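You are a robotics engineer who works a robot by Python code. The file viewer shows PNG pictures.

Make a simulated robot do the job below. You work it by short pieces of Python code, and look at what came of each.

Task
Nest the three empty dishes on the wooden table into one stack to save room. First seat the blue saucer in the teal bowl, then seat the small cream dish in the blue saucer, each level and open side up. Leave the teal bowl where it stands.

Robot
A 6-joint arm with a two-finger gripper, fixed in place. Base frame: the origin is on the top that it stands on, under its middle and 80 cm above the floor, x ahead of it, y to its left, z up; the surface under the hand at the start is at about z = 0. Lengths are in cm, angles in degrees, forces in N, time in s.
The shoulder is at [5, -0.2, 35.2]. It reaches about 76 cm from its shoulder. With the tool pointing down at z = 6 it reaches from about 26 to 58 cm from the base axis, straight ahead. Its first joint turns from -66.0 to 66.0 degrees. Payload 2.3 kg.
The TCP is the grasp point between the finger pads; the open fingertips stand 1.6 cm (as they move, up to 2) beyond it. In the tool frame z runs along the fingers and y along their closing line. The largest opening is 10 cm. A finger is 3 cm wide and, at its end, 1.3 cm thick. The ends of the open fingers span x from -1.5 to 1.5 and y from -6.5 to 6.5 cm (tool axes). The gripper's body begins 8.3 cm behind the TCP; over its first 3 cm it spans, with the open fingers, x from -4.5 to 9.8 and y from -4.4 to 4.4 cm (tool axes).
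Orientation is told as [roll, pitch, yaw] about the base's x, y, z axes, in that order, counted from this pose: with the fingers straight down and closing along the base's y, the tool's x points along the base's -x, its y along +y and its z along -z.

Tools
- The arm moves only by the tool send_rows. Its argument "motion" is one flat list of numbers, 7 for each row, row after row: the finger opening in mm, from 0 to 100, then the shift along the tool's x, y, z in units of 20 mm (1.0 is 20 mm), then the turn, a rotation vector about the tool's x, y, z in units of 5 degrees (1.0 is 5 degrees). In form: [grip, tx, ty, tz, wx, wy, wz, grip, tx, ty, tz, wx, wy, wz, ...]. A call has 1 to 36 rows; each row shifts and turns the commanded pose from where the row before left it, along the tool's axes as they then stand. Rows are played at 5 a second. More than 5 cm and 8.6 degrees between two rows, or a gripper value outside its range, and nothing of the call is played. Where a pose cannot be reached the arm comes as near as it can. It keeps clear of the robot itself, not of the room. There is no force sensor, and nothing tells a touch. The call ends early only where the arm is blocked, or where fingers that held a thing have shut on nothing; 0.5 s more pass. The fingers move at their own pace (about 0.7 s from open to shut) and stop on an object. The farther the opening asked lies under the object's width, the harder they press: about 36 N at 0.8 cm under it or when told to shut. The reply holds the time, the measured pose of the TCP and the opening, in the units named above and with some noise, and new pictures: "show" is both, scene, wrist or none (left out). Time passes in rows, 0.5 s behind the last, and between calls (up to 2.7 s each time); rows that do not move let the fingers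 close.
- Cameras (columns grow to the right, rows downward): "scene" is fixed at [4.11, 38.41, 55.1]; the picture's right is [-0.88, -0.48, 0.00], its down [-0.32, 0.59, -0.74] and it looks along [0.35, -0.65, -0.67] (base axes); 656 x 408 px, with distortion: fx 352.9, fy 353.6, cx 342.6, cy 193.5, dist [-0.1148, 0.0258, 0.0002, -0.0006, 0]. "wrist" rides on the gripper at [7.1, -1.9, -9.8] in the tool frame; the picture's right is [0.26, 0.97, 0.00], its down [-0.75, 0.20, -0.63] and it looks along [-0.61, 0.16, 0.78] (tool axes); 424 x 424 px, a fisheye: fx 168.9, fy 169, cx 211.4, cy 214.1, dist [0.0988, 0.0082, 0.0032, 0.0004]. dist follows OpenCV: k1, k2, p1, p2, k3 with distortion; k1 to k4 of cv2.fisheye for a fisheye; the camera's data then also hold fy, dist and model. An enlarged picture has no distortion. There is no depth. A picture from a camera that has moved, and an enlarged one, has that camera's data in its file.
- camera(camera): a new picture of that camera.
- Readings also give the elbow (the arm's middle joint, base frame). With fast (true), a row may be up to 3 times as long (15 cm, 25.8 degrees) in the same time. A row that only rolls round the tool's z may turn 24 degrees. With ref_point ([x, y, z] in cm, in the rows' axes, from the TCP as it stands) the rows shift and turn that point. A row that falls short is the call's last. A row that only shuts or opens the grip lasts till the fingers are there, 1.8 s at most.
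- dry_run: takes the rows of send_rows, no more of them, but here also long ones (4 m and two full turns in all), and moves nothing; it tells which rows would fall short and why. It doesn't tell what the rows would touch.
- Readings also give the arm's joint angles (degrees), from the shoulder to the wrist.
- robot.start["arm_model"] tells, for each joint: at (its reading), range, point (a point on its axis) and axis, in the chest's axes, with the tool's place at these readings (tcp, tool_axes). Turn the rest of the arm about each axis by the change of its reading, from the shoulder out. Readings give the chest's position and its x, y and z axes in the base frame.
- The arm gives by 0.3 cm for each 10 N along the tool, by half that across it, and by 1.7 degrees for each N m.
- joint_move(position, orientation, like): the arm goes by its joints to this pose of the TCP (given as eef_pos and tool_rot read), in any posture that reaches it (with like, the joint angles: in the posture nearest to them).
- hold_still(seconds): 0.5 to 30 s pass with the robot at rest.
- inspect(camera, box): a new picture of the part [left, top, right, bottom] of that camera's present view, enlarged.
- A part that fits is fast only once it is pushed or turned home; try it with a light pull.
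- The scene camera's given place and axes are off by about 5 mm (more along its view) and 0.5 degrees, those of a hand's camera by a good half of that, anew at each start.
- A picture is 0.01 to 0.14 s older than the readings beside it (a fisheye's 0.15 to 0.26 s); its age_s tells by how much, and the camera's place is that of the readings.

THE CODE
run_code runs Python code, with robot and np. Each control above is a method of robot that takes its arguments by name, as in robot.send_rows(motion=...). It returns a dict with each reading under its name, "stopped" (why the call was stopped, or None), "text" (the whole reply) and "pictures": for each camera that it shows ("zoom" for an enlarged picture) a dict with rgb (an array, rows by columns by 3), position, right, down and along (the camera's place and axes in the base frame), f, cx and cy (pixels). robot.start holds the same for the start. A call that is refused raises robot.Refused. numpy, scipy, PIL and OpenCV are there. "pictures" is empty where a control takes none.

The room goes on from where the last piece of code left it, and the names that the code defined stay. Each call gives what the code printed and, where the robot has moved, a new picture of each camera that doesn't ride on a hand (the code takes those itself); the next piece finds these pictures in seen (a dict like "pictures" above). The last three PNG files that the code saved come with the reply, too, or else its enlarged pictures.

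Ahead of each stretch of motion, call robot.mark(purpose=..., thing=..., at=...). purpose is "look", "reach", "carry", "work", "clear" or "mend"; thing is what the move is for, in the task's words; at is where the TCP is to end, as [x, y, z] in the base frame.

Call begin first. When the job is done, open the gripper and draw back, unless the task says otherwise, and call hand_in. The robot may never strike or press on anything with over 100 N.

Request:
begin()

```text
The code runs in /workdir/runs/start0.
clock: 0.0
eef_pos: [30.67, -1.12, 31.28]
tool_rot: [-0.1, 0.0, 0.0]
finger_gap: 9.99
joint angles: [2.3, 3.5, 0.0, 122.4, 0.0, 54.0, -2.3]
elbow: [9.26, -0.48, 64.89]
chest position: [0.06, 0.13, 35.16]
chest axes: [[1.0, 0.0, 0.0], [0.0, 1.0, 0.0], [0.0, 0.0, 1.0]]
at 0 s; pictures: scene
```

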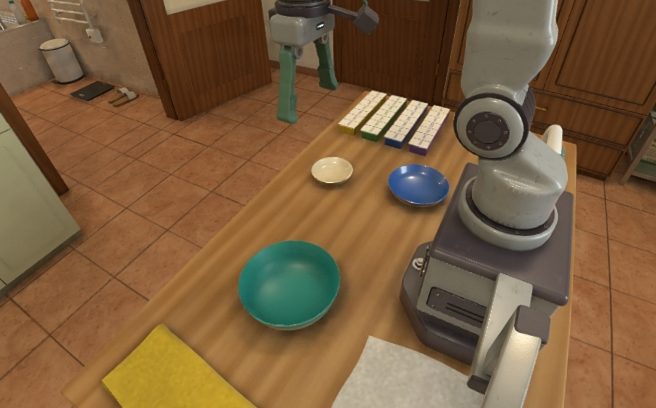

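```python
from PIL import Image
import cv2, json
print({k:(v if k!='pictures' else list(v)) for k,v in robot.start.items()})
w=robot.camera(camera='wrist')
print(w['text'])
W0=w['pictures']['wrist']
print({k:v for k,v in W0.items() if k!='rgb'})
Image.fromarray(W0['rgb']).resize((848,848),Image.LANCZOS).save('w0.png')
z1=robot.inspect(camera='scene',box=[225,225,355,345]); Zb=z1['pictures']['zoom']
print(z1['text'], {k:v for k,v in Zb.items() if k!='rgb'}, Zb['rgb'].shape)
Image.fromarray(Zb['rgb']).save('zb.png')
z2=robot.inspect(camera='scene',box=[300,130,460,230]); Zs=z2['pictures']['zoom']
Image.fromarray(Zs['rgb']).save('zs.png')
```

```text
{'stopped': None, 'text': 'clock: 0.0\neef_pos: [30.67, -1.12, 31.28]\ntool_rot: [-0.1, 0.0, 0.0]\nfinger_gap: 9.99\njoint angles: [2.3, 3.5, 0.0, 122.4, 0.0, 54.0, -2.3]\nelbow: [9.26, -0.48, 64.89]\nchest position: [0.06, 0.13, 35.16]\nchest axes: [[1.0, 0.0, 0.0], [0.0, 1.0, 0.0], [0.0, 0.0, 1.0]]', 'clock': 0.0, 'eef_pos': [30.67, -1.12, 31.28], 'tool_rot': [-0.1, 0.0, 0.0], 'finger_gap': 9.99, 'joint angles': [2.3, 3.5, 0.0, 122.4, 0.0, 54.0, -2.3], 'elbow': [9.26, -0.48, 64.89], 'chest position': [0.06, 0.13, 35.16], 'chest axes': [[1.0, 0.0, 0.0], [0.0, 1.0, 0.0], [0.0, 0.0, 1.0]], 'pictures': ['scene', 'wrist'], 'arm_model': {'at': [2.26, 3.54, 0.0, 122.45, -0.01, 54.01, -2.26], 'range': [[-64.0, 64.0], [-84.0, 118.0], [0.0, 0.0], [2.0, 147.0], [-164.0, 164.0], [-115.0, 115.0], [-172.0, 172.0]], 'point': [[0.0, 0.0, -11.2], [5.0, -0.2, 0.0], [5.55, -0.22, 8.89], [9.43, -0.37, 29.48], [17.24, -0.68, 27.02], [30.6, -1.21, 17.32], [30.61, -1.21, 11.02]], 'axis': [[0.0, 0.0, -1.0], [0.0394, 0.9992, 0.0], [0.0, 0.0, 0.0], [0.0394, 0.9992, 0.0], [0.8086, -0.0319, -0.5876], [0.0393, 0.9992, -0.0001], [0.0, -0.0001, -1.0]], 'slides':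 [False, False, False, False, False, False, False], 'tcp': [30.61, -1.21, -3.98], 'tool_axes': [[-1.0, 0.0, 0.0], [0.0, 1.0, -0.0001], [0.0, -0.0001, -1.0]]}}
taken
{'position': array([23.61, -3.08, 40.89]), 'right': array([-2.584e-01,  9.661e-01, -7.000e-04]), 'down': array([0.75  , 0.201 , 0.6301]), 'along': array([ 0.6088,  0.1624, -0.7765]), 'f': 168.9, 'cx': 211.4, 'cy': 214.1, 'fy': 169.0, 'dist': array([0.0988, 0.0082, 0.0032, 0.0004]), 'model': 'fisheye', 'age_s': 0.206}
3.29 times; it has an f, cx and cy of its own {'position': array([ 4.11, 38.41, 55.1 ]), 'right': array([-0.8792, -0.4764,  0.    ]), 'down': array([-0.3186,  0.5881, -0.7434]), 'along': array([ 0.3542, -0.6536, -0.6688]), 'f': 1162.8, 'cx': 507.3, 'cy': -103.8, 'age_s': 0.032} (412, 656, 3)
at 0 s; pictures: w0.png, zb.png, zs.png
```

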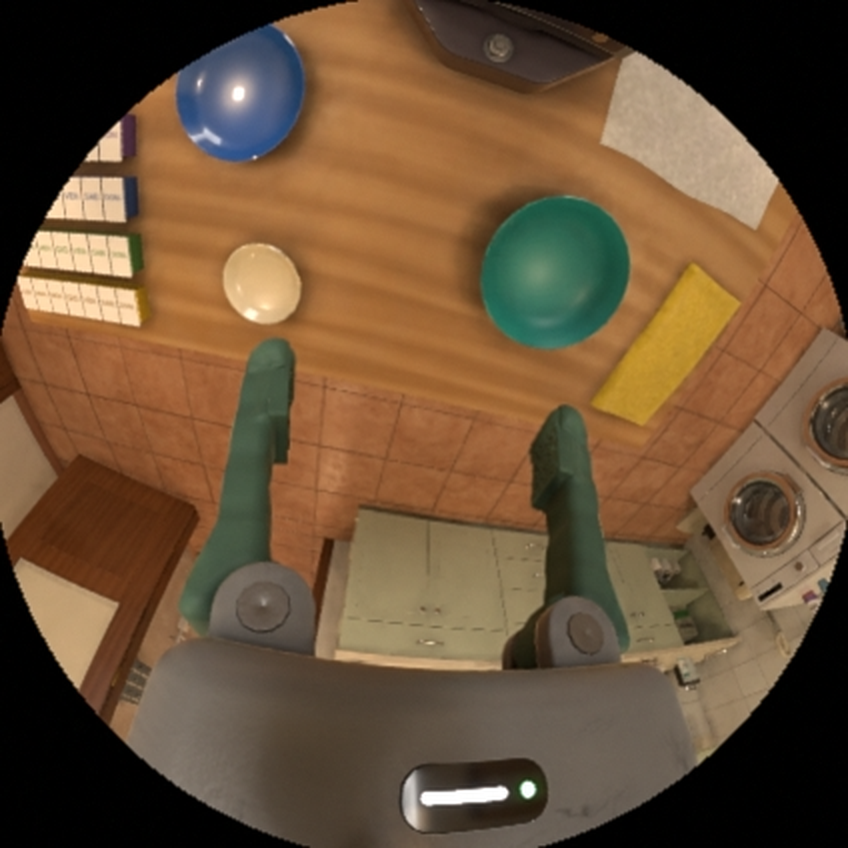

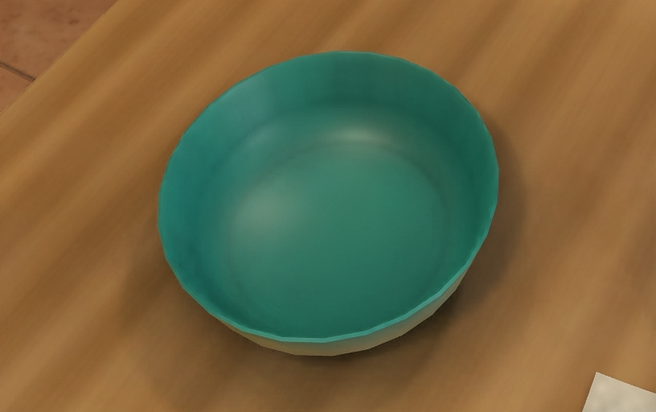

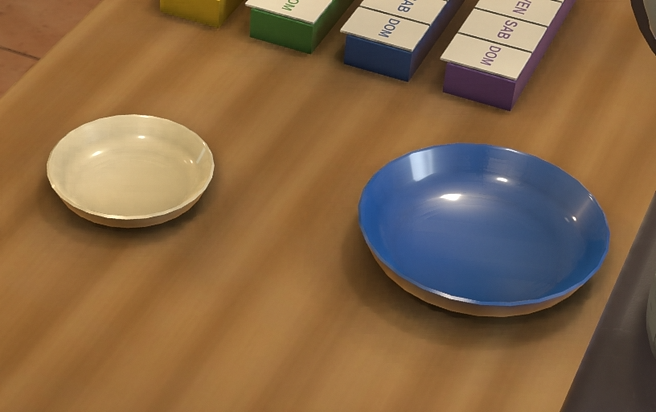

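```python
Z={}
Z['sb']=robot.inspect(camera='scene',box=[225,235,355,335])['pictures']['zoom']
Z['ss']=robot.inspect(camera='scene',box=[378,158,458,214])['pictures']['zoom']
Z['sc']=robot.inspect(camera='scene',box=[300,150,365,192])['pictures']['zoom']
Z['wb']=robot.inspect(camera='wrist',box=[230,88,326,184])['pictures']['zoom']
Z['ws']=robot.inspect(camera='wrist',box=[78,4,164,90])['pictures']['zoom']
Z['wc']=robot.inspect(camera='wrist',box=[100,110,162,172])['pictures']['zoom']
for k,v in Z.items(): print(k,v['rgb'].shape,{a:b for a,b in v.items() if a!='rgb'})
def cat(ims):
    h=max(i.shape[0] for i in ims)
    return np.hstack([np.pad(i,((0,h-i.shape[0]),(0,0),(0,0))) for i in ims])
for n in 'bsc':
    Image.fromarray(cat([Z['s'+n]['rgb'],Z['w'+n]['rgb']])).save(f'z{n}.png')
```

```text
sb (412, 656, 3) {'position': array([ 4.11, 38.41, 55.1 ]), 'right': array([-0.8792, -0.4764,  0.    ]), 'down': array([-0.3186,  0.5881, -0.7434]), 'along': array([ 0.3542, -0.6536, -0.6688]), 'f': 1394.9, 'cx': 542.4, 'cy': -164.1, 'age_s': 0.032}
ss (412, 656, 3) {'position': array([ 4.11, 38.41, 55.1 ]), 'right': array([-0.8792, -0.4764,  0.    ]), 'down': array([-0.3186,  0.5881, -0.7434]), 'along': array([ 0.3542, -0.6536, -0.6688]), 'f': 2564.4, 'cx': -226.5, 'cy': 261.2, 'age_s': 0.032}
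sc (412, 656, 3) {'position': array([ 4.11, 38.41, 55.1 ]), 'right': array([-0.8792, -0.4764,  0.    ]), 'down': array([-0.3186,  0.5881, -0.7434]), 'along': array([ 0.3542, -0.6536, -0.6688]), 'f': 3454.0, 'cx': 426.9, 'cy': 426.5, 'age_s': 0.032}
wb (424, 424, 3) {'position': array([23.61, -3.08, 40.89]), 'right': array([-2.584e-01,  9.661e-01, -7.000e-04]), 'down': array([0.75  , 0.201 , 0.6301]), 'along': array([ 0.6088,  0.1624, -0.7765]), 'f': 531.2, 'cx': -53.9, 'cy': 519.2, 'age_s': 0.206}
ws (424, 424, 3) {'position': array([23.61, -3.08, 40.89]), 'right': array([-2.584e-01,  9.661e-01, -7.000e-04]), 'down': array([0.75  , 0.201 , 0.6301]), 'along': array([ 0.6088,  0.1624, -0.7765]), 'f': 233.5, 'cx': 500.5, 'cy': 500.5, 'age_s': 0.206}
wc (424, 424, 3) {'position': array([23.61, -3.08, 40.89]), 'right': array([-2.584e-01,  9.661e-01, -7.000e-04]), 'down': array([0.75  , 0.201 , 0.6301]), 'along': array([ 0.6088,  0.1624, -0.7765]), 'f': 829.2, 'cx': 675.0, 'cy': 634.2, 'age_s': 0.206}
at 0 s; pictures: zb.png, zs.png, zc.png
```

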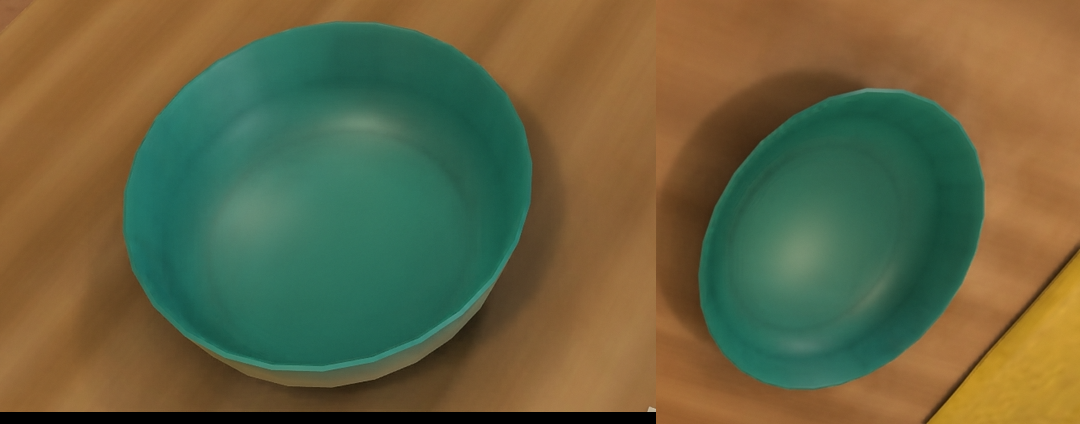

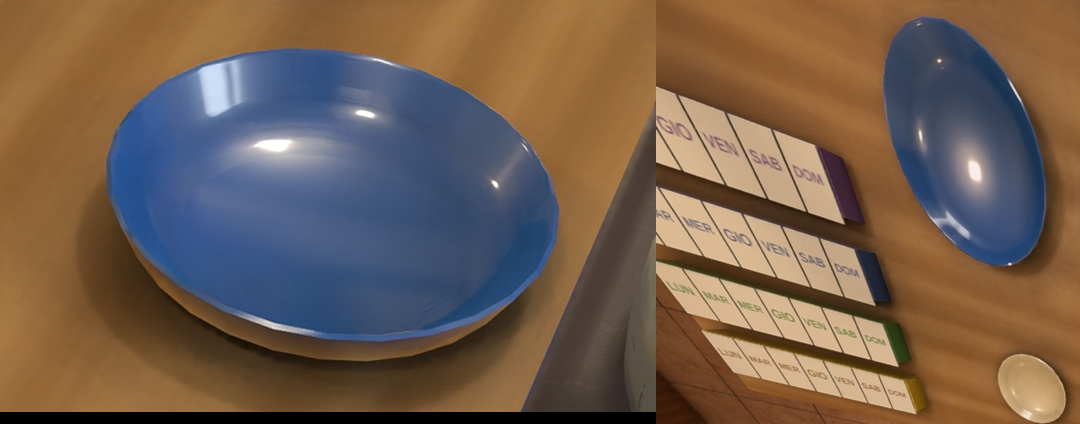

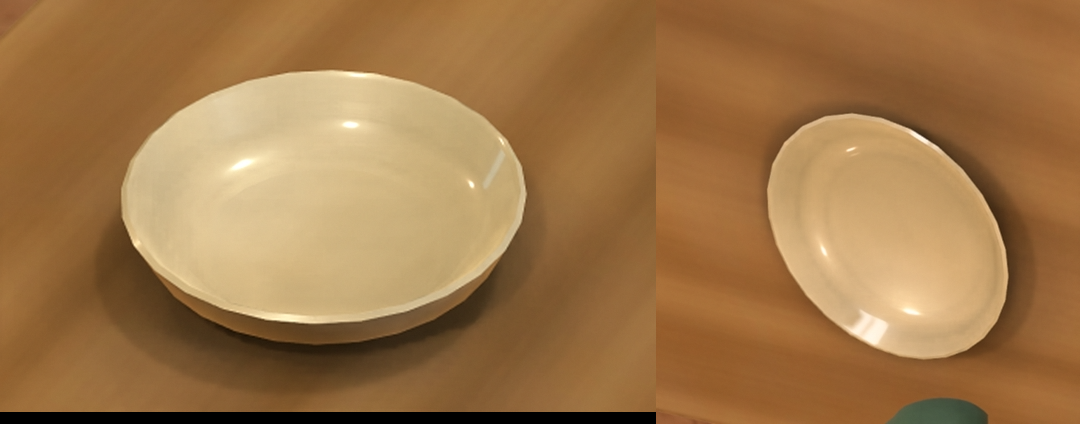

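```python
from scipy.optimize import least_squares
from scipy.spatial.transform import Rotation as Rot
def ray(P,uv):
    uv=np.atleast_2d(np.array(uv,float))
    if P.get('model')=='fisheye':
        K=np.array([[P['f'],0,P['cx']],[0,P['fy'],P['cy']],[0,0,1]])
        n=cv2.fisheye.undistortPoints(uv.reshape(-1,1,2),K,np.array(P['dist'],float)).reshape(-1,2)
    elif 'dist' in P:
        K=np.array([[P['f'],0,P['cx']],[0,P['fy'],P['cy']],[0,0,1]])
        n=cv2.undistortPoints(uv.reshape(-1,1,2),K,np.array(P['dist'],float)).reshape(-1,2)
    else:
        n=(uv-[P['cx'],P['cy']])/P['f']
    d=n[:,:1]*P['right']+n[:,1:]*P['down']+P['along']
    return d/np.linalg.norm(d,axis=1,keepdims=True)
def onz(P,uv,z):
    d=ray(P,uv); t=(z-P['position'][2])/d[:,2]
    return P['position']+d*t[:,None]
def proj(P,X):
    X=np.atleast_2d(X)-P['position']
    c=np.stack([X@P['right'],X@P['down'],X@P['along']],1)
    if P.get('model')=='fisheye':
        r=np.hypot(c[:,0],c[:,1]); th=np.arctan2(r,c[:,2]); k=P['dist']
        td=th*(1+k[0]*th**2+k[1]*th**4+k[2]*th**6+k[3]*th**8)
        return np.stack([P['cx']+P['f']*td*c[:,0]/r,P['cy']+P['fy']*td*c[:,1]/r],1)
    if 'dist' in P:
        K=np.array([[P['f'],0,P['cx']],[0,P['fy'],P['cy']],[0,0,1]])
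        return cv2.projectPoints(c,np.zeros(3),np.zeros(3),K,np.array(P['dist'],float))[0].reshape(-1,2)
    return c[:,:2]/c[:,2:]*P['f']+[P['cx'],P['cy']]
def contour(P,kind):
    im=P['rgb'].astype(int); r,g,b=im[...,0],im[...,1],im[...,2]
    if kind=='b': m=(g>r+5)&(g>b-15)
    elif kind=='s': m=(b>r-5)&(b>g-5)
    else: m=(b>0.52*r)&(g>0.76*r)&(r>140)
    m=cv2.morphologyEx(m.astype(np.uint8),cv2.MORPH_OPEN,np.ones((3,3)))
    cs,_=cv2.findContours(m,cv2.RETR_EXTERNAL,cv2.CHAIN_APPROX_NONE)
    c=max(cs,key=cv2.contourArea).reshape(-1,2)
    return c[::4].astype(float)
def circ(c,r,n=120):
    a=np.linspace(0,2*np.pi,n); return np.array(c)+np.stack([r*np.cos(a),r*np.sin(a),0*a],1)
def draw(P,lines,pts=None):
    im=P['rgb'].copy()
    for L in lines:
        for p in proj(P,L): cv2.circle(im,(int(round(p[0])),int(round(p[1]))),1,(255,0,0),-1)
    if pts is not None:
        for p in pts: cv2.circle(im,(int(p[0]),int(p[1])),1,(255,255,0),-1)
    return im
fit={}
for n in 'bsc':
    cs=[(Z[c+n],contour(Z[c+n],n)) for c in 'sw']
    def res(p):
        return np.concatenate([np.linalg.norm(onz(P,c,p[2])[:,:2]-p[:2],axis=1)-p[3] for P,c in cs])
    x0=onz(*cs[0],3).mean(0)
    s=least_squares(res,[*x0,5],loss='soft_l1',f_scale=0.05)
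    fit[n]=s.x; print(n,s.x.round(2),np.std(s.fun).round(3))
    for P,c in cs:
        for z in (s.x[2]-1,s.x[2],s.x[2]+1):
            q=onz(P,c,z)[:,:2]
            t=least_squares(lambda p:np.linalg.norm(q-p[:2],axis=1)-p[2],[*x0[:2],5],loss='soft_l1',f_scale=0.05)
            print('   ',round(z,2),t.x.round(2),np.std(t.fun).round(3))
    Image.fromarray(cat([draw(P,[circ(s.x[:3],s.x[3])],c) for P,c in cs])).save(f'z{n}.png')
```

```text
b [28.03 12.94  5.43  8.44] 0.093
    4.43 [28.51 12.41  8.67] 0.076
    5.43 [28.03 12.92  8.5 ] 0.075
    6.43 [27.55 13.44  8.33] 0.073
    4.43 [28.11 13.39  8.6 ] 0.023
    5.43 [27.98 12.94  8.37] 0.022
    6.43 [27.86 12.49  8.13] 0.022
s [ 17.79 -22.81   3.96   6.85] 0.133
    2.96 [ 18.05 -24.02   7.03] 0.046
    3.96 [ 17.78 -22.82   6.89] 0.045
    4.96 [ 17.51 -21.62   6.76] 0.044
    2.96 [ 17.65 -23.19   6.85] 0.035
    3.96 [ 17.81 -22.66   6.67] 0.034
    4.96 [ 17.97 -22.13   6.49] 0.033
c [ 37.77 -18.57   3.28   4.91] 0.159
    2.28 [ 38.48 -19.64   5.02] 0.025
    3.28 [ 37.83 -18.54   4.92] 0.025
    4.28 [ 37.18 -17.44   4.83] 0.024
    2.28 [ 37.84 -19.11   4.91] 0.015
    3.28 [ 37.48 -18.69   4.78] 0.015
    4.28 [ 37.11 -18.28   4.65] 0.015
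at 0 s; pictures: zb.png, zs.png, zc.png
```

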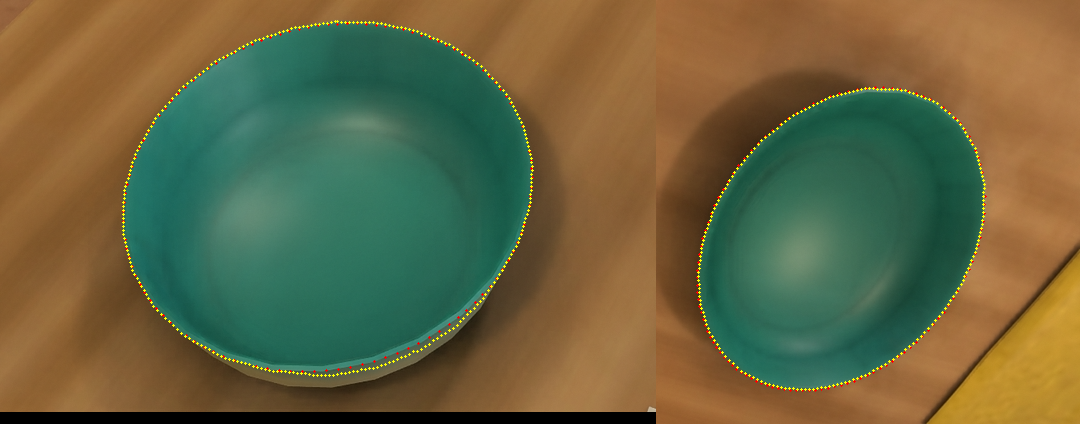

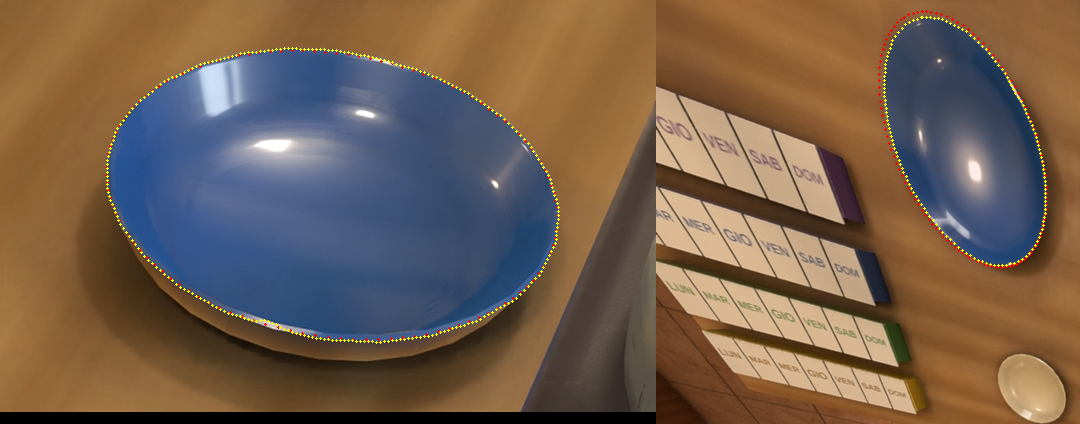

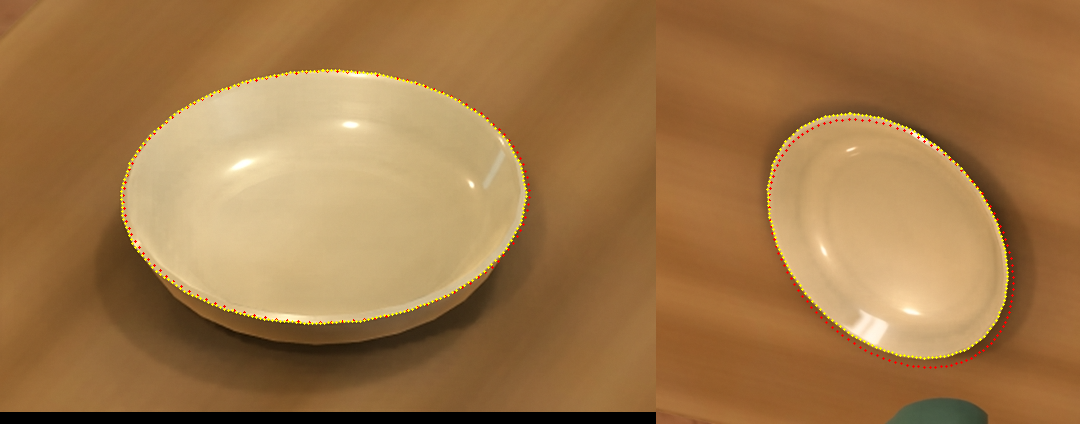

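```python
Z['sg']=robot.inspect(camera='scene',box=[250,10,390,130])['pictures']['zoom']
Image.fromarray(Z['sg']['rgb']).resize((1312,824),Image.LANCZOS).save('a.png')
Z['wl']=robot.inspect(camera='wrist',box=[80,160,180,320])['pictures']['zoom']
Z['wr']=robot.inspect(camera='wrist',box=[235,190,335,330])['pictures']['zoom']
Image.fromarray(cat([Z['wl']['rgb'],Z['wr']['rgb']])).resize((1696,848),Image.LANCZOS).save('b.png')
Z['sg1']=robot.inspect(camera='scene',box=[260,70,320,128])['pictures']['zoom']
Z['sg2']=robot.inspect(camera='scene',box=[300,36,360,94])['pictures']['zoom']
Image.fromarray(cat([Z['sg1']['rgb'],Z['sg2']['rgb']])).save('c.png')
```

```text
at 0 s; pictures: a.png, b.png, c.png
```

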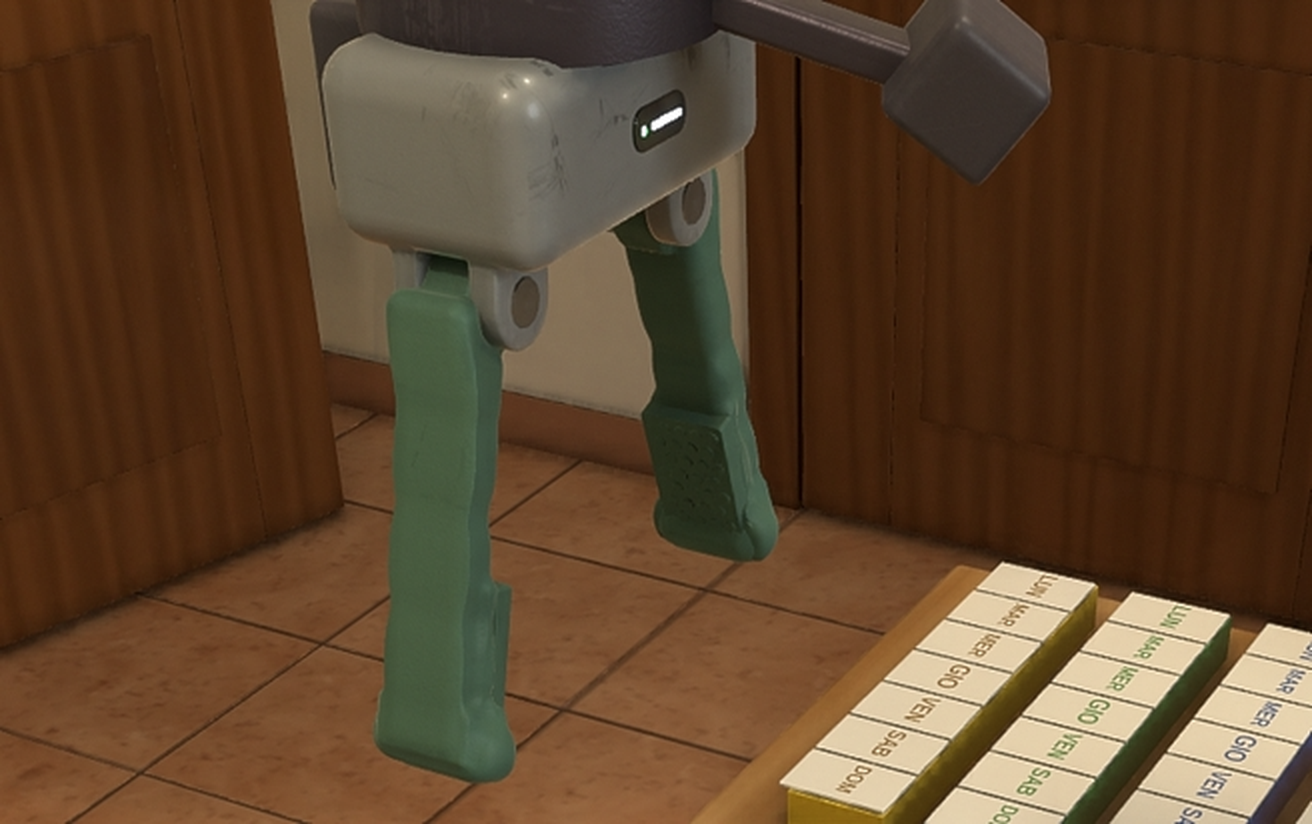

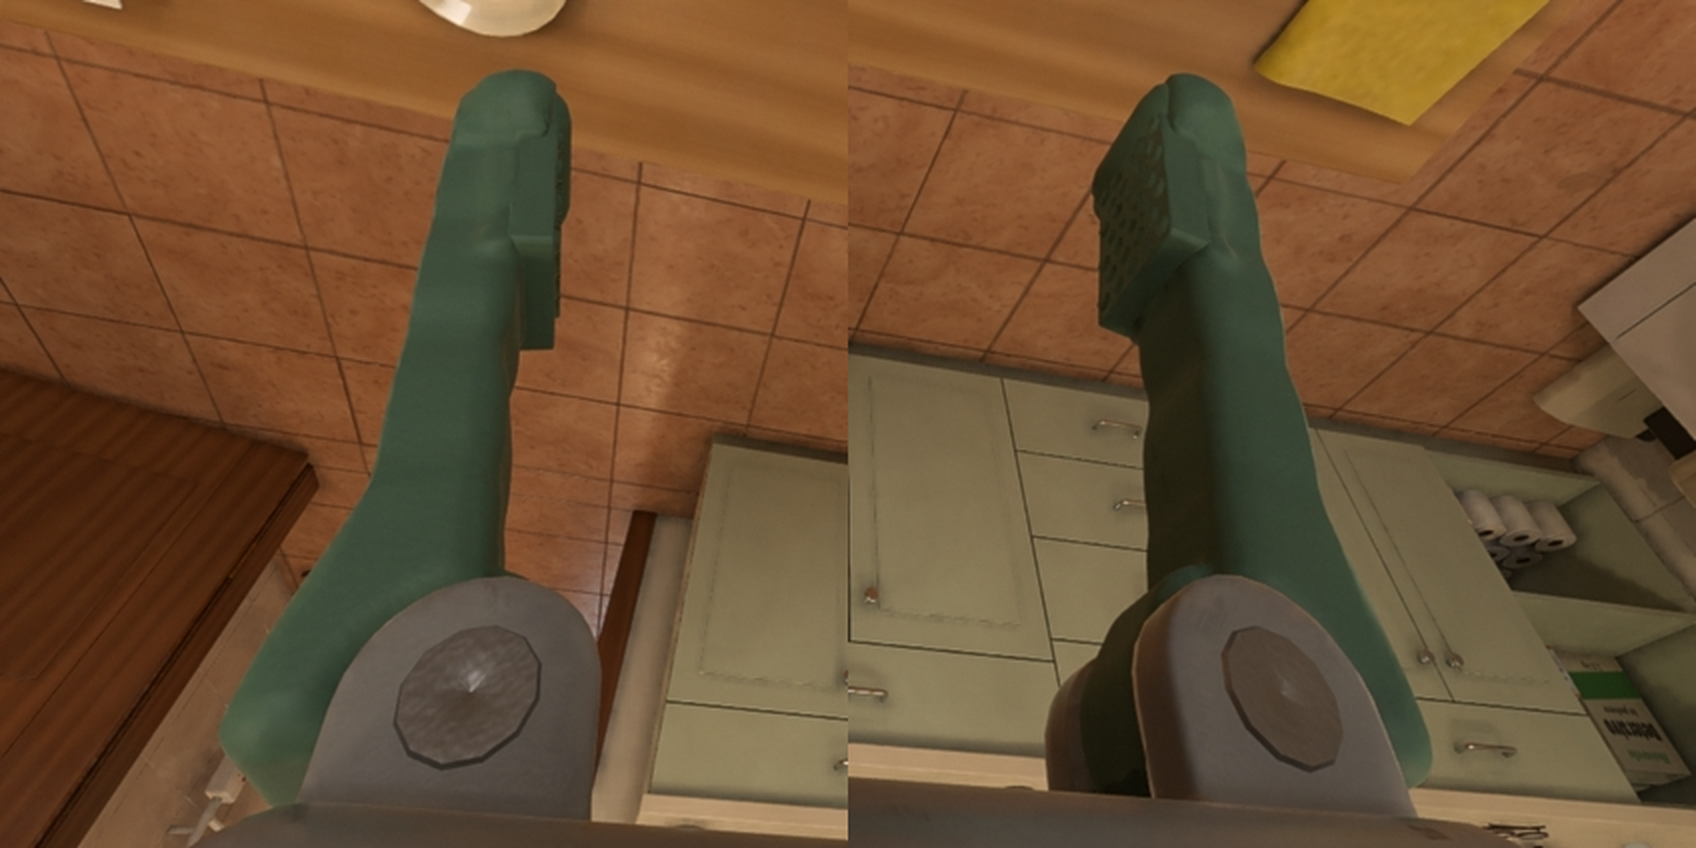

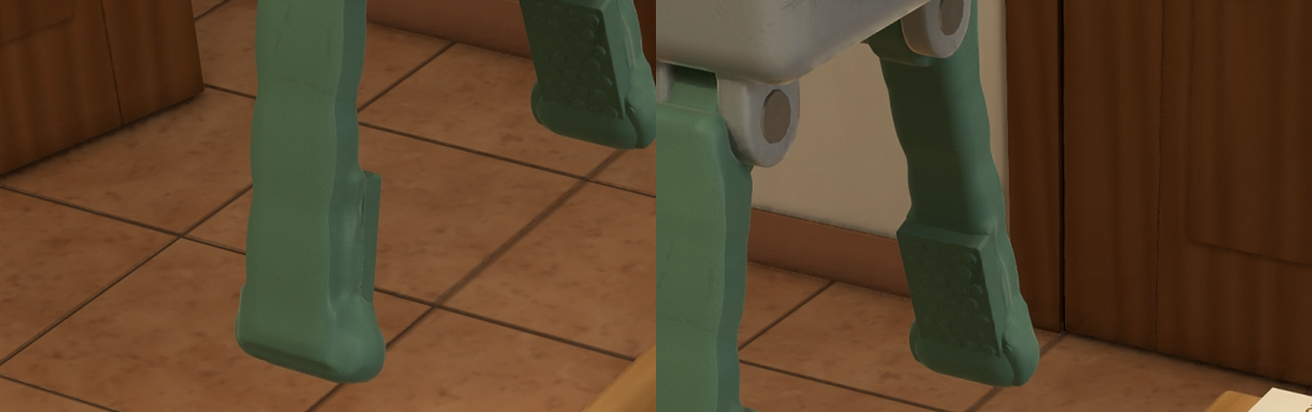

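```python
R0=np.diag([-1.,1,-1])
def Rtool(rpy): return Rot.from_euler('xyz',rpy,degrees=True).as_matrix()@R0
p0=np.array(robot.start['eef_pos']); Rs=Rtool(robot.start['tool_rot'])
def T(x): return p0+Rs@np.array(x)
def symfit(obs,x0):
    def res(p):
        return np.concatenate([proj(Z[k],T(p*np.array(sg)))[0]-(np.array(uv)-0.5)/2 for k,sg,uv in obs])
    s=least_squares(res,x0); return s.x.round(2),s.fun.round(1)
print('pad top',symfit([('wl',(1,-1,1),(555,236)),('wl',(-1,-1,1),(553,348)),('wr',(1,1,1),(324,231)),('wr',(-1,1,1),(252,322))],[1,4,-1]))
print('pivot',symfit([('wl',(1,-1,1),(468,692)),('wr',(1,1,1),(1284-848,695))],[1,3,-7]))
print('pad low',symfit([('wl',(1,-1,1),(548,128)),('wr',(1,1,1),(1172-848,122))],[1,4,1]))
print('tip',symfit([('wl',(1,-1,1),(555,82)),('wr',(1,1,1),(1168-848,78))],[1,4,1]))
Z['sp']=robot.inspect(camera='scene',box=[330,100,445,165])['pictures']['zoom']
Z['wp']=robot.inspect(camera='wrist',box=[35,52,85,170])['pictures']['zoom']
Image.fromarray(cat([Z['sp']['rgb'],Z['wp']['rgb']])).resize((2160,848),Image.LANCZOS).save('a.png')
Z['sn']=robot.inspect(camera='scene',box=[340,230,480,380])['pictures']['zoom']
Z['wn']=robot.inspect(camera='wrist',box=[215,8,325,85])['pictures']['zoom']
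Image.fromarray(cat([Z['sn']['rgb'],Z['wn']['rgb']])).resize((2160,848),Image.LANCZOS).save('b.png')
Z['sy']=robot.inspect(camera='scene',box=[50,310,200,405])['pictures']['zoom']
Z['wy']=robot.inspect(camera='wrist',box=[285,125,380,230])['pictures']['zoom']
Image.fromarray(cat([Z['sy']['rgb'],Z['wy']['rgb']])).resize((2160,848),Image.LANCZOS).save('c.png')
```

```text
pad top (array([ 1.  ,  4.17, -2.43]), array([ 0.4,  0.9,  1. , -0.7,  0.9, -1. ,  0.8,  0.7]))
pivot (array([ 1.04,  3.17, -7.59]), array([-0. ,  0.3,  0. , -0.3]))
pad low (array([1.  , 5.06, 0.06]), array([ 0. , -0.1, -0. ,  0.1]))
tip (array([1.16, 5.3 , 1.15]), array([-0.2,  0.8,  0.2, -0.8]))
at 0 s; pictures: none, as the robot has not moved
```

View /workdir/runs/start0/a.png

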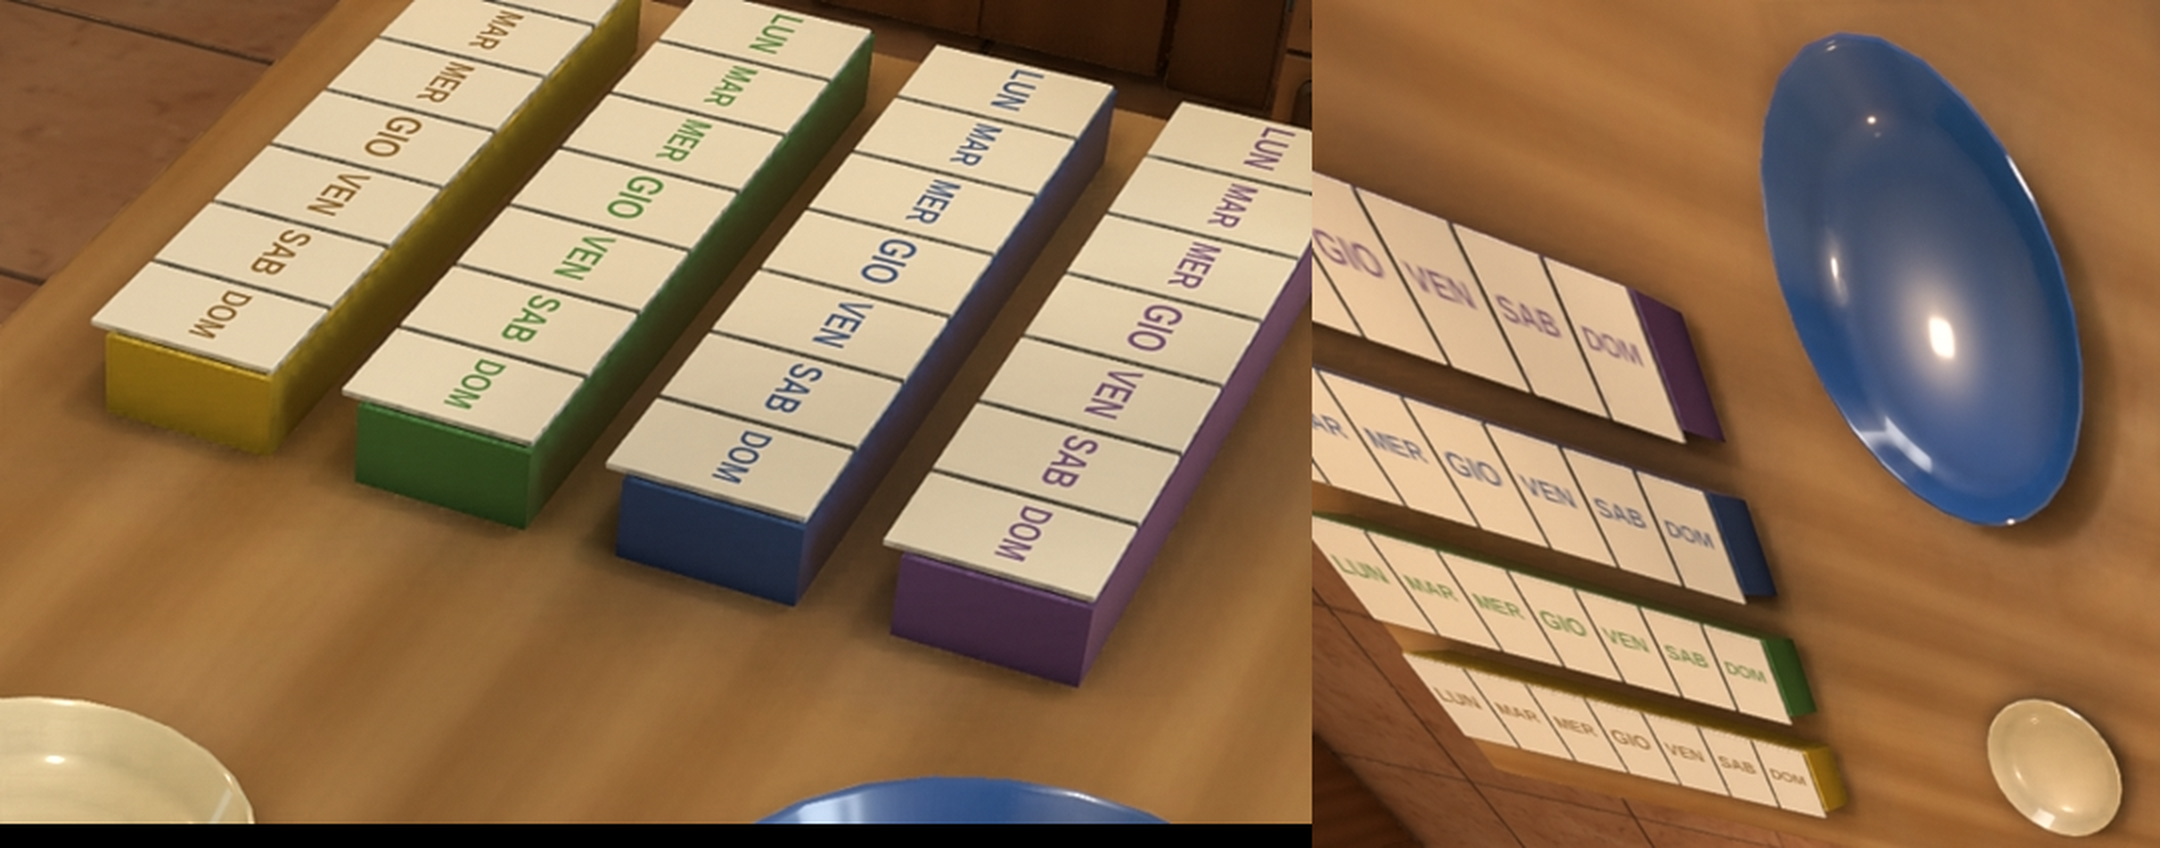

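View /workdir/runs/start0/b.png

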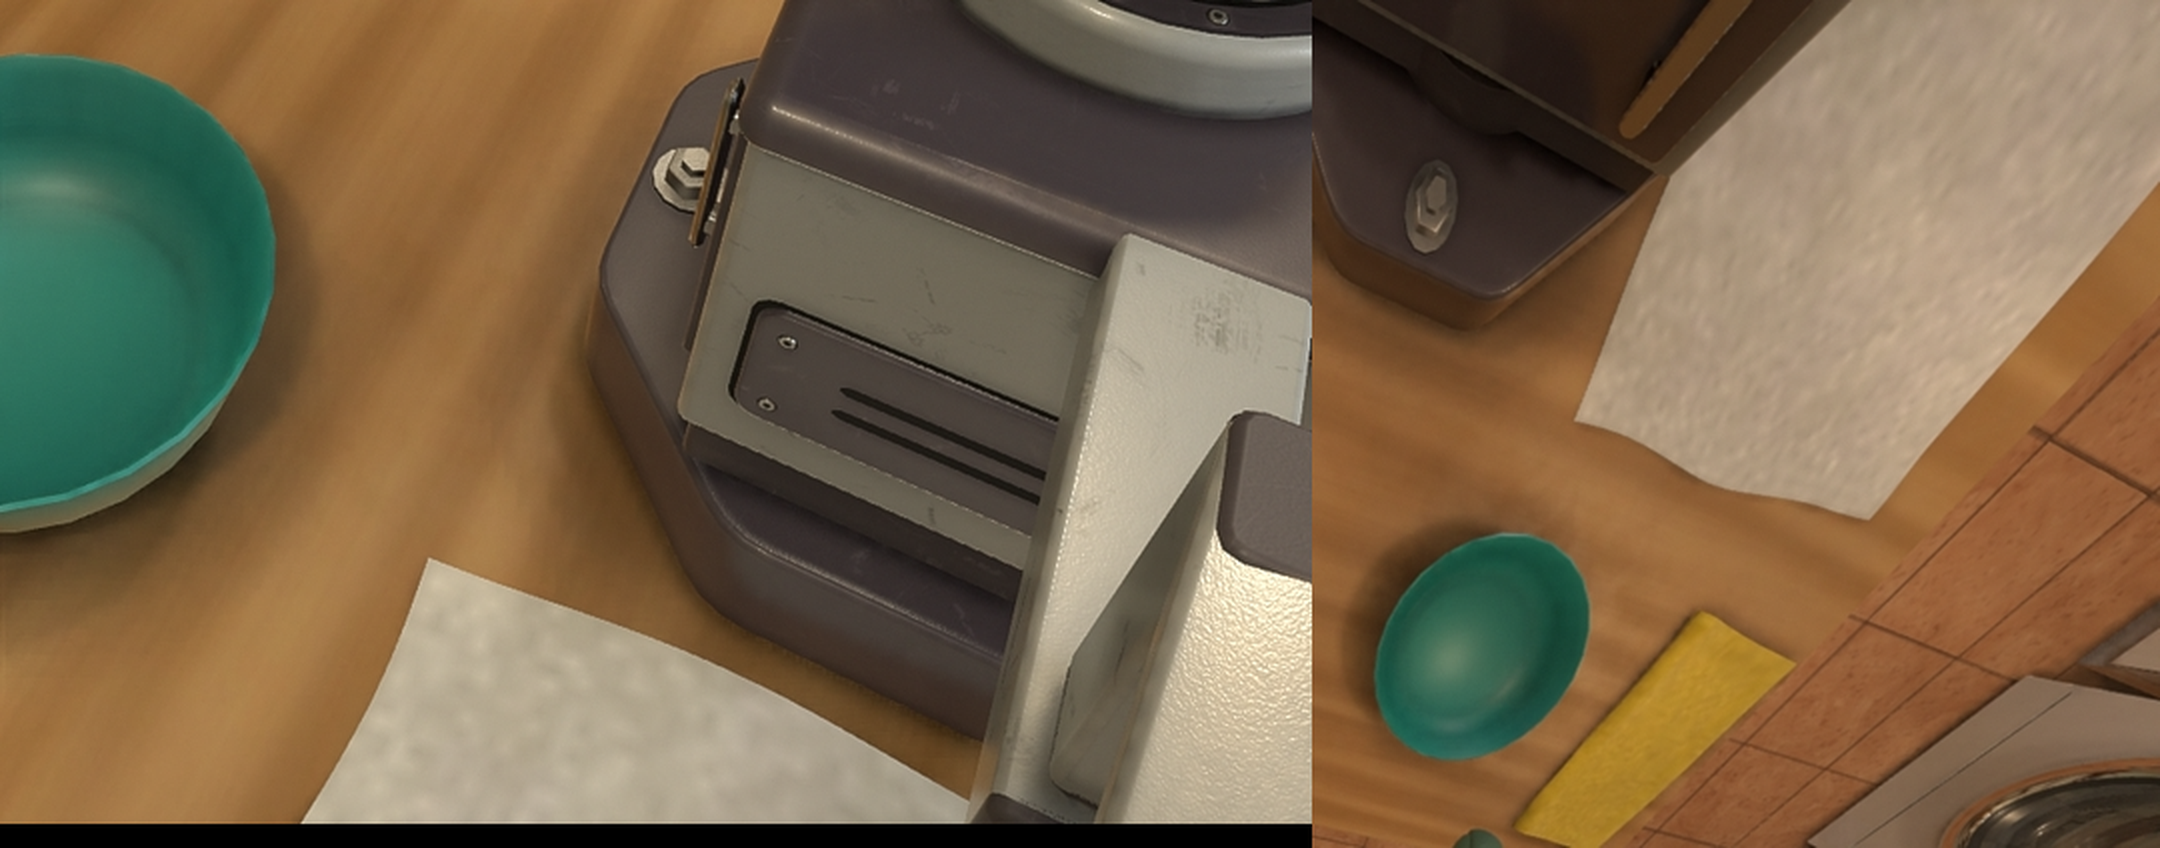

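View /workdir/runs/start0/c.png

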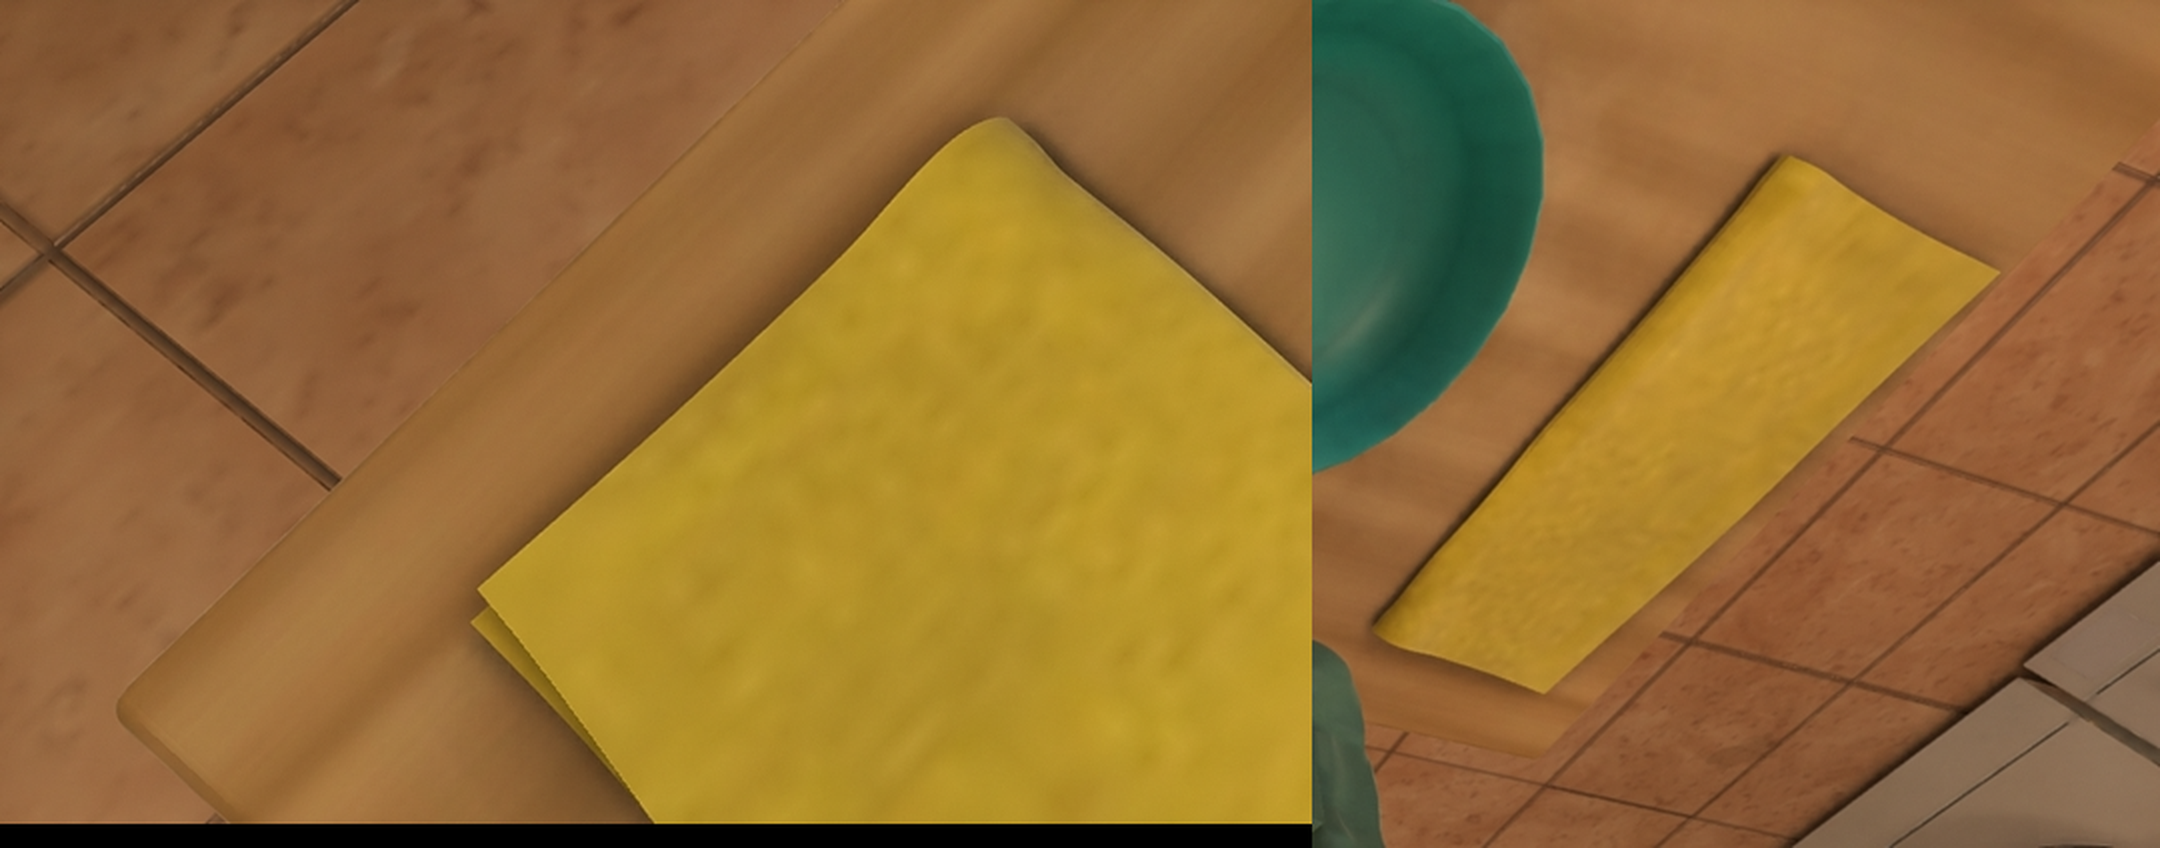

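```python
def s2(uv): return (np.array(uv,float)-0.5)/2
def w2(uv): return (np.array(uv,float)-[1312,0]-0.5)/2
corr=[('sp',(92,320),'wp',(1827,816),'lid'),('sp',(344,391),'wp',(1791,723),'lid'),('sp',(607,463),'wp',(1745,602),'lid'),('sp',(884,542),'wp',(1684,442),'lid'),
('sp',(1094,598),'wp',(1630,287),'lid'),('sp',(805,516),'wp',(1707,494),'lid'),('sp',(532,441),'wp',(1760,637),'lid'),
('sp',(891,633),'wp',(1725,442),0),('sp',(1079,686),'wp',(1680,311),0),('sp',(616,555),'wp',(1777,596),0),('sp',(796,605),'wp',(1745,499),0),('sp',(356,481),'wp',(1816,712),0),('sp',(526,528),'wp',(1792,637),0),
('sn',(429,558),'wn',(1575,420),None),('sn',(694,159),'wn',(1436,188),None),('sy',(478,589),'wy',(1544,693),None)]
fing=[((-1,-4.17,-2.43),(897-656,233)),((1,-4.17,-2.43),(980-656,241)),((1.04,3.17,-7.59),(777-656,115))]
fw=[('wl',(1,-1,1),(555,236)),('wl',(-1,-1,1),(553,348)),('wr',(1,1,1),(324,231)),('wr',(-1,1,1),(252,322))]
def adj(P,e):
    B=np.stack([P['right'],P['down'],P['along']],1)
    B2=B@Rot.from_rotvec(np.radians(e[3:6])).as_matrix()
    Q=dict(P); Q['position']=P['position']+B@e[:3]; Q['right'],Q['down'],Q['along']=B2.T
    return Q
C={k:contour(Z[k],k[1]) for k in ['sb','ss','sc','wb','ws','wc']}
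C['sb']=C['sb'][~((C['sb'][:,1]>270)&(C['sb'][:,0]>190))]
def res(p,v=False):
    es,ew=p[:6],p[6:12]; cir=p[12:24].reshape(3,4); lid=p[24]; pad=p[25:28]; piv=p[28:31]; X=p[31:].reshape(-1,3)
    r=[es/np.array([.3,.3,.6,.3,.3,.3]),ew/np.array([.2,.2,.3,.2,.2,.2])]
    for (a,ua,b,ub,z),x in zip(corr,X):
        r.append((proj(adj(Z[a],es),x)[0]-s2(ua))/1.0); r.append((proj(adj(Z[b],ew),x)[0]-w2(ub))/1.0)
        if z=='lid': r.append([(x[2]-lid)/0.03])
        elif z==0: r.append([x[2]/0.05])
    for sg,uv,q in [((-1,-1,1),fing[0][1],pad),((1,-1,1),fing[1][1],pad),((1,1,1),fing[2][1],piv)]:
        r.append((proj(adj(Z['sg2'],es),T(q*sg))[0]-uv)/3)
    for k,sg,uv in fw: r.append((proj(adj(Z[k],ew),T(pad*sg))[0]-s2(uv))/2)
    for k,sg,uv in [('wl',(1,-1,1),(468,692)),('wr',(1,1,1),(1284-848,695))]: r.append((proj(adj(Z[k],ew),T(piv*sg))[0]-s2(uv))/2)
    for n,c in zip('bsc',cir):
        for cam,e in (('s',es),('w',ew)):
            r.append((np.linalg.norm(onz(adj(Z[cam+n],e),C[cam+n],c[2])[:,:2]-c[:2],axis=1)-c[3])/0.3)
    if v: print([np.round(x,1) for x in r[:-6]])
    return np.concatenate(r)
x0=np.concatenate([np.zeros(12),fit['b'],fit['s'],fit['c'],[2.5],[1,4.17,-2.43,1.04,3.17,-7.59]]+[onz(Z[a],s2(ua),1)[0] for a,ua,*_ in corr])
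s=least_squares(res,x0,loss='soft_l1'); p=s.x
print(p[:12].round(2),p[12:24].reshape(3,4).round(2),p[24:31].round(2),p[31:].reshape(-1,3).round(2),s.cost,sep='\n')
res(p,True)
ES,EW=p[:6],p[6:12]; CIR=dict(zip('bsc',p[12:24].reshape(3,4)))
cov=np.linalg.inv(s.jac.T@s.jac); print(np.sqrt(np.diag(cov))[:24].round(2))
```

```text
[ 0.06 -0.04  0.12 -0.46  0.17  0.47  0.02 -0.05 -0.07  0.06  0.01 -0.09]
[[ 27.88  13.04   5.13   8.45]
 [ 17.49 -23.48   2.58   6.94]
 [ 37.88 -19.31   1.92   4.96]]
[ 2.53  1.02  4.22 -2.37  1.16  3.16 -7.62]
[[ 46.09 -37.5    2.53]
 [ 39.06 -37.5    2.53]
 [ 32.1  -37.56   2.53]
 [ 25.12 -37.52   2.53]
 [ 20.08 -37.52   2.54]
 [ 27.13 -37.56   2.53]
 [ 34.06 -37.56   2.53]
 [ 24.66 -37.62  -0.  ]
 [ 20.05 -37.66   0.  ]
 [ 31.69 -37.59  -0.  ]
 [ 27.05 -37.62   0.  ]
 [ 38.69 -37.58  -0.  ]
 [ 34.07 -37.61   0.  ]
 [ 12.69  13.49   0.25]
 [  9.58  -0.25   6.09]
 [ 44.57  40.29   1.22]]
15.942130118632146
[array([ 0.2, -0.1,  0.2, -1.5,  0.6,  1.6]), array([ 0.1, -0.2, -0.2,  0.3,  0.1, -0.4]), array([0.1, 0.1]), array([-0. ,  0.3]), array([0.]), array([ 0. , -0.2]), array([ 0.4, -0.2]), array([-0.]), array([ 0.2, -0.2]), array([0.5, 0.2]), array([-0.]), array([ 0.2, -0.7]), array([ 1.2, -0.2]), array([-0.1]), array([-0.2,  0.5]), array([-0.7,  0.1]), array([0.1]), array([-0.7,  0.5]), array([-1.1, -0.5]), array([0.1]), array([0.3, 0.2]), array([-0.2,  1.2]), array([0.]), array([ 0., -0.]), array([0.1, 0. ]), array([-0.]), array([ 0.3, -0. ]), array([0. , 0.4]), array([0.1]), array([-0. , -0.2]), array([ 0.3, -0.3]), array([-0.1]), array([0. , 0.2]), array([-0.3,  0.2]), array([0.1]), array([-0. , -0.3]), array([ 0.5, -0.5]), array([-0.1]), array([0.2, 0.1]), array([-0.1,  0.5]), array([0.]), array([-0.1,  0. ]), array([-0. , -0.1]), array([ 2.3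, -0.2]), array([0.4, 1.1]), array([0.1, 0.1]), array([-0. ,  0.3]), array([ 0.6, -1.8]), array([-0.2,  1.5]), array([-0.2, -0.1]), array([-0.2,  0.3]), array([ 0.1, -0.3]), array([-0.1, -0.4]), array([-0.2,  0.6]), array([ 0.1, -0.1]), array([0.1, 0. ])]
[0.15 0.17 0.4  0.12 0.16 0.17 0.03 0.14 0.21 0.16 0.14 0.15 0.13 0.11
 0.16 0.06 0.16 0.18 0.13 0.05 0.14 0.16 0.14 0.04]
at 0 s; pictures: none, as the robot has not moved
```

```python
def avg(cam,box,n=6):
    Ps=[robot.inspect(camera=cam,box=box)['pictures']['zoom'] for _ in range(n)]
    P=dict(Ps[0]); P['rgb']=np.mean([q['rgb'] for q in Ps],0).round().astype(np.uint8); return P
def enh(im):
    lab=cv2.cvtColor(im,cv2.COLOR_RGB2LAB); lab[...,0]=cv2.createCLAHE(3.0,(4,4)).apply(lab[...,0]); return cv2.cvtColor(lab,cv2.COLOR_LAB2RGB)
for n in 'bsc':
    Image.fromarray(enh(Z['s'+n]['rgb'])).resize((1312,824),Image.LANCZOS).save(f'e{n}.png')
print(robot.camera(camera='scene').get('clock'))
```

```text
None
at 0 s; pictures: eb.png, es.png, ec.png
```

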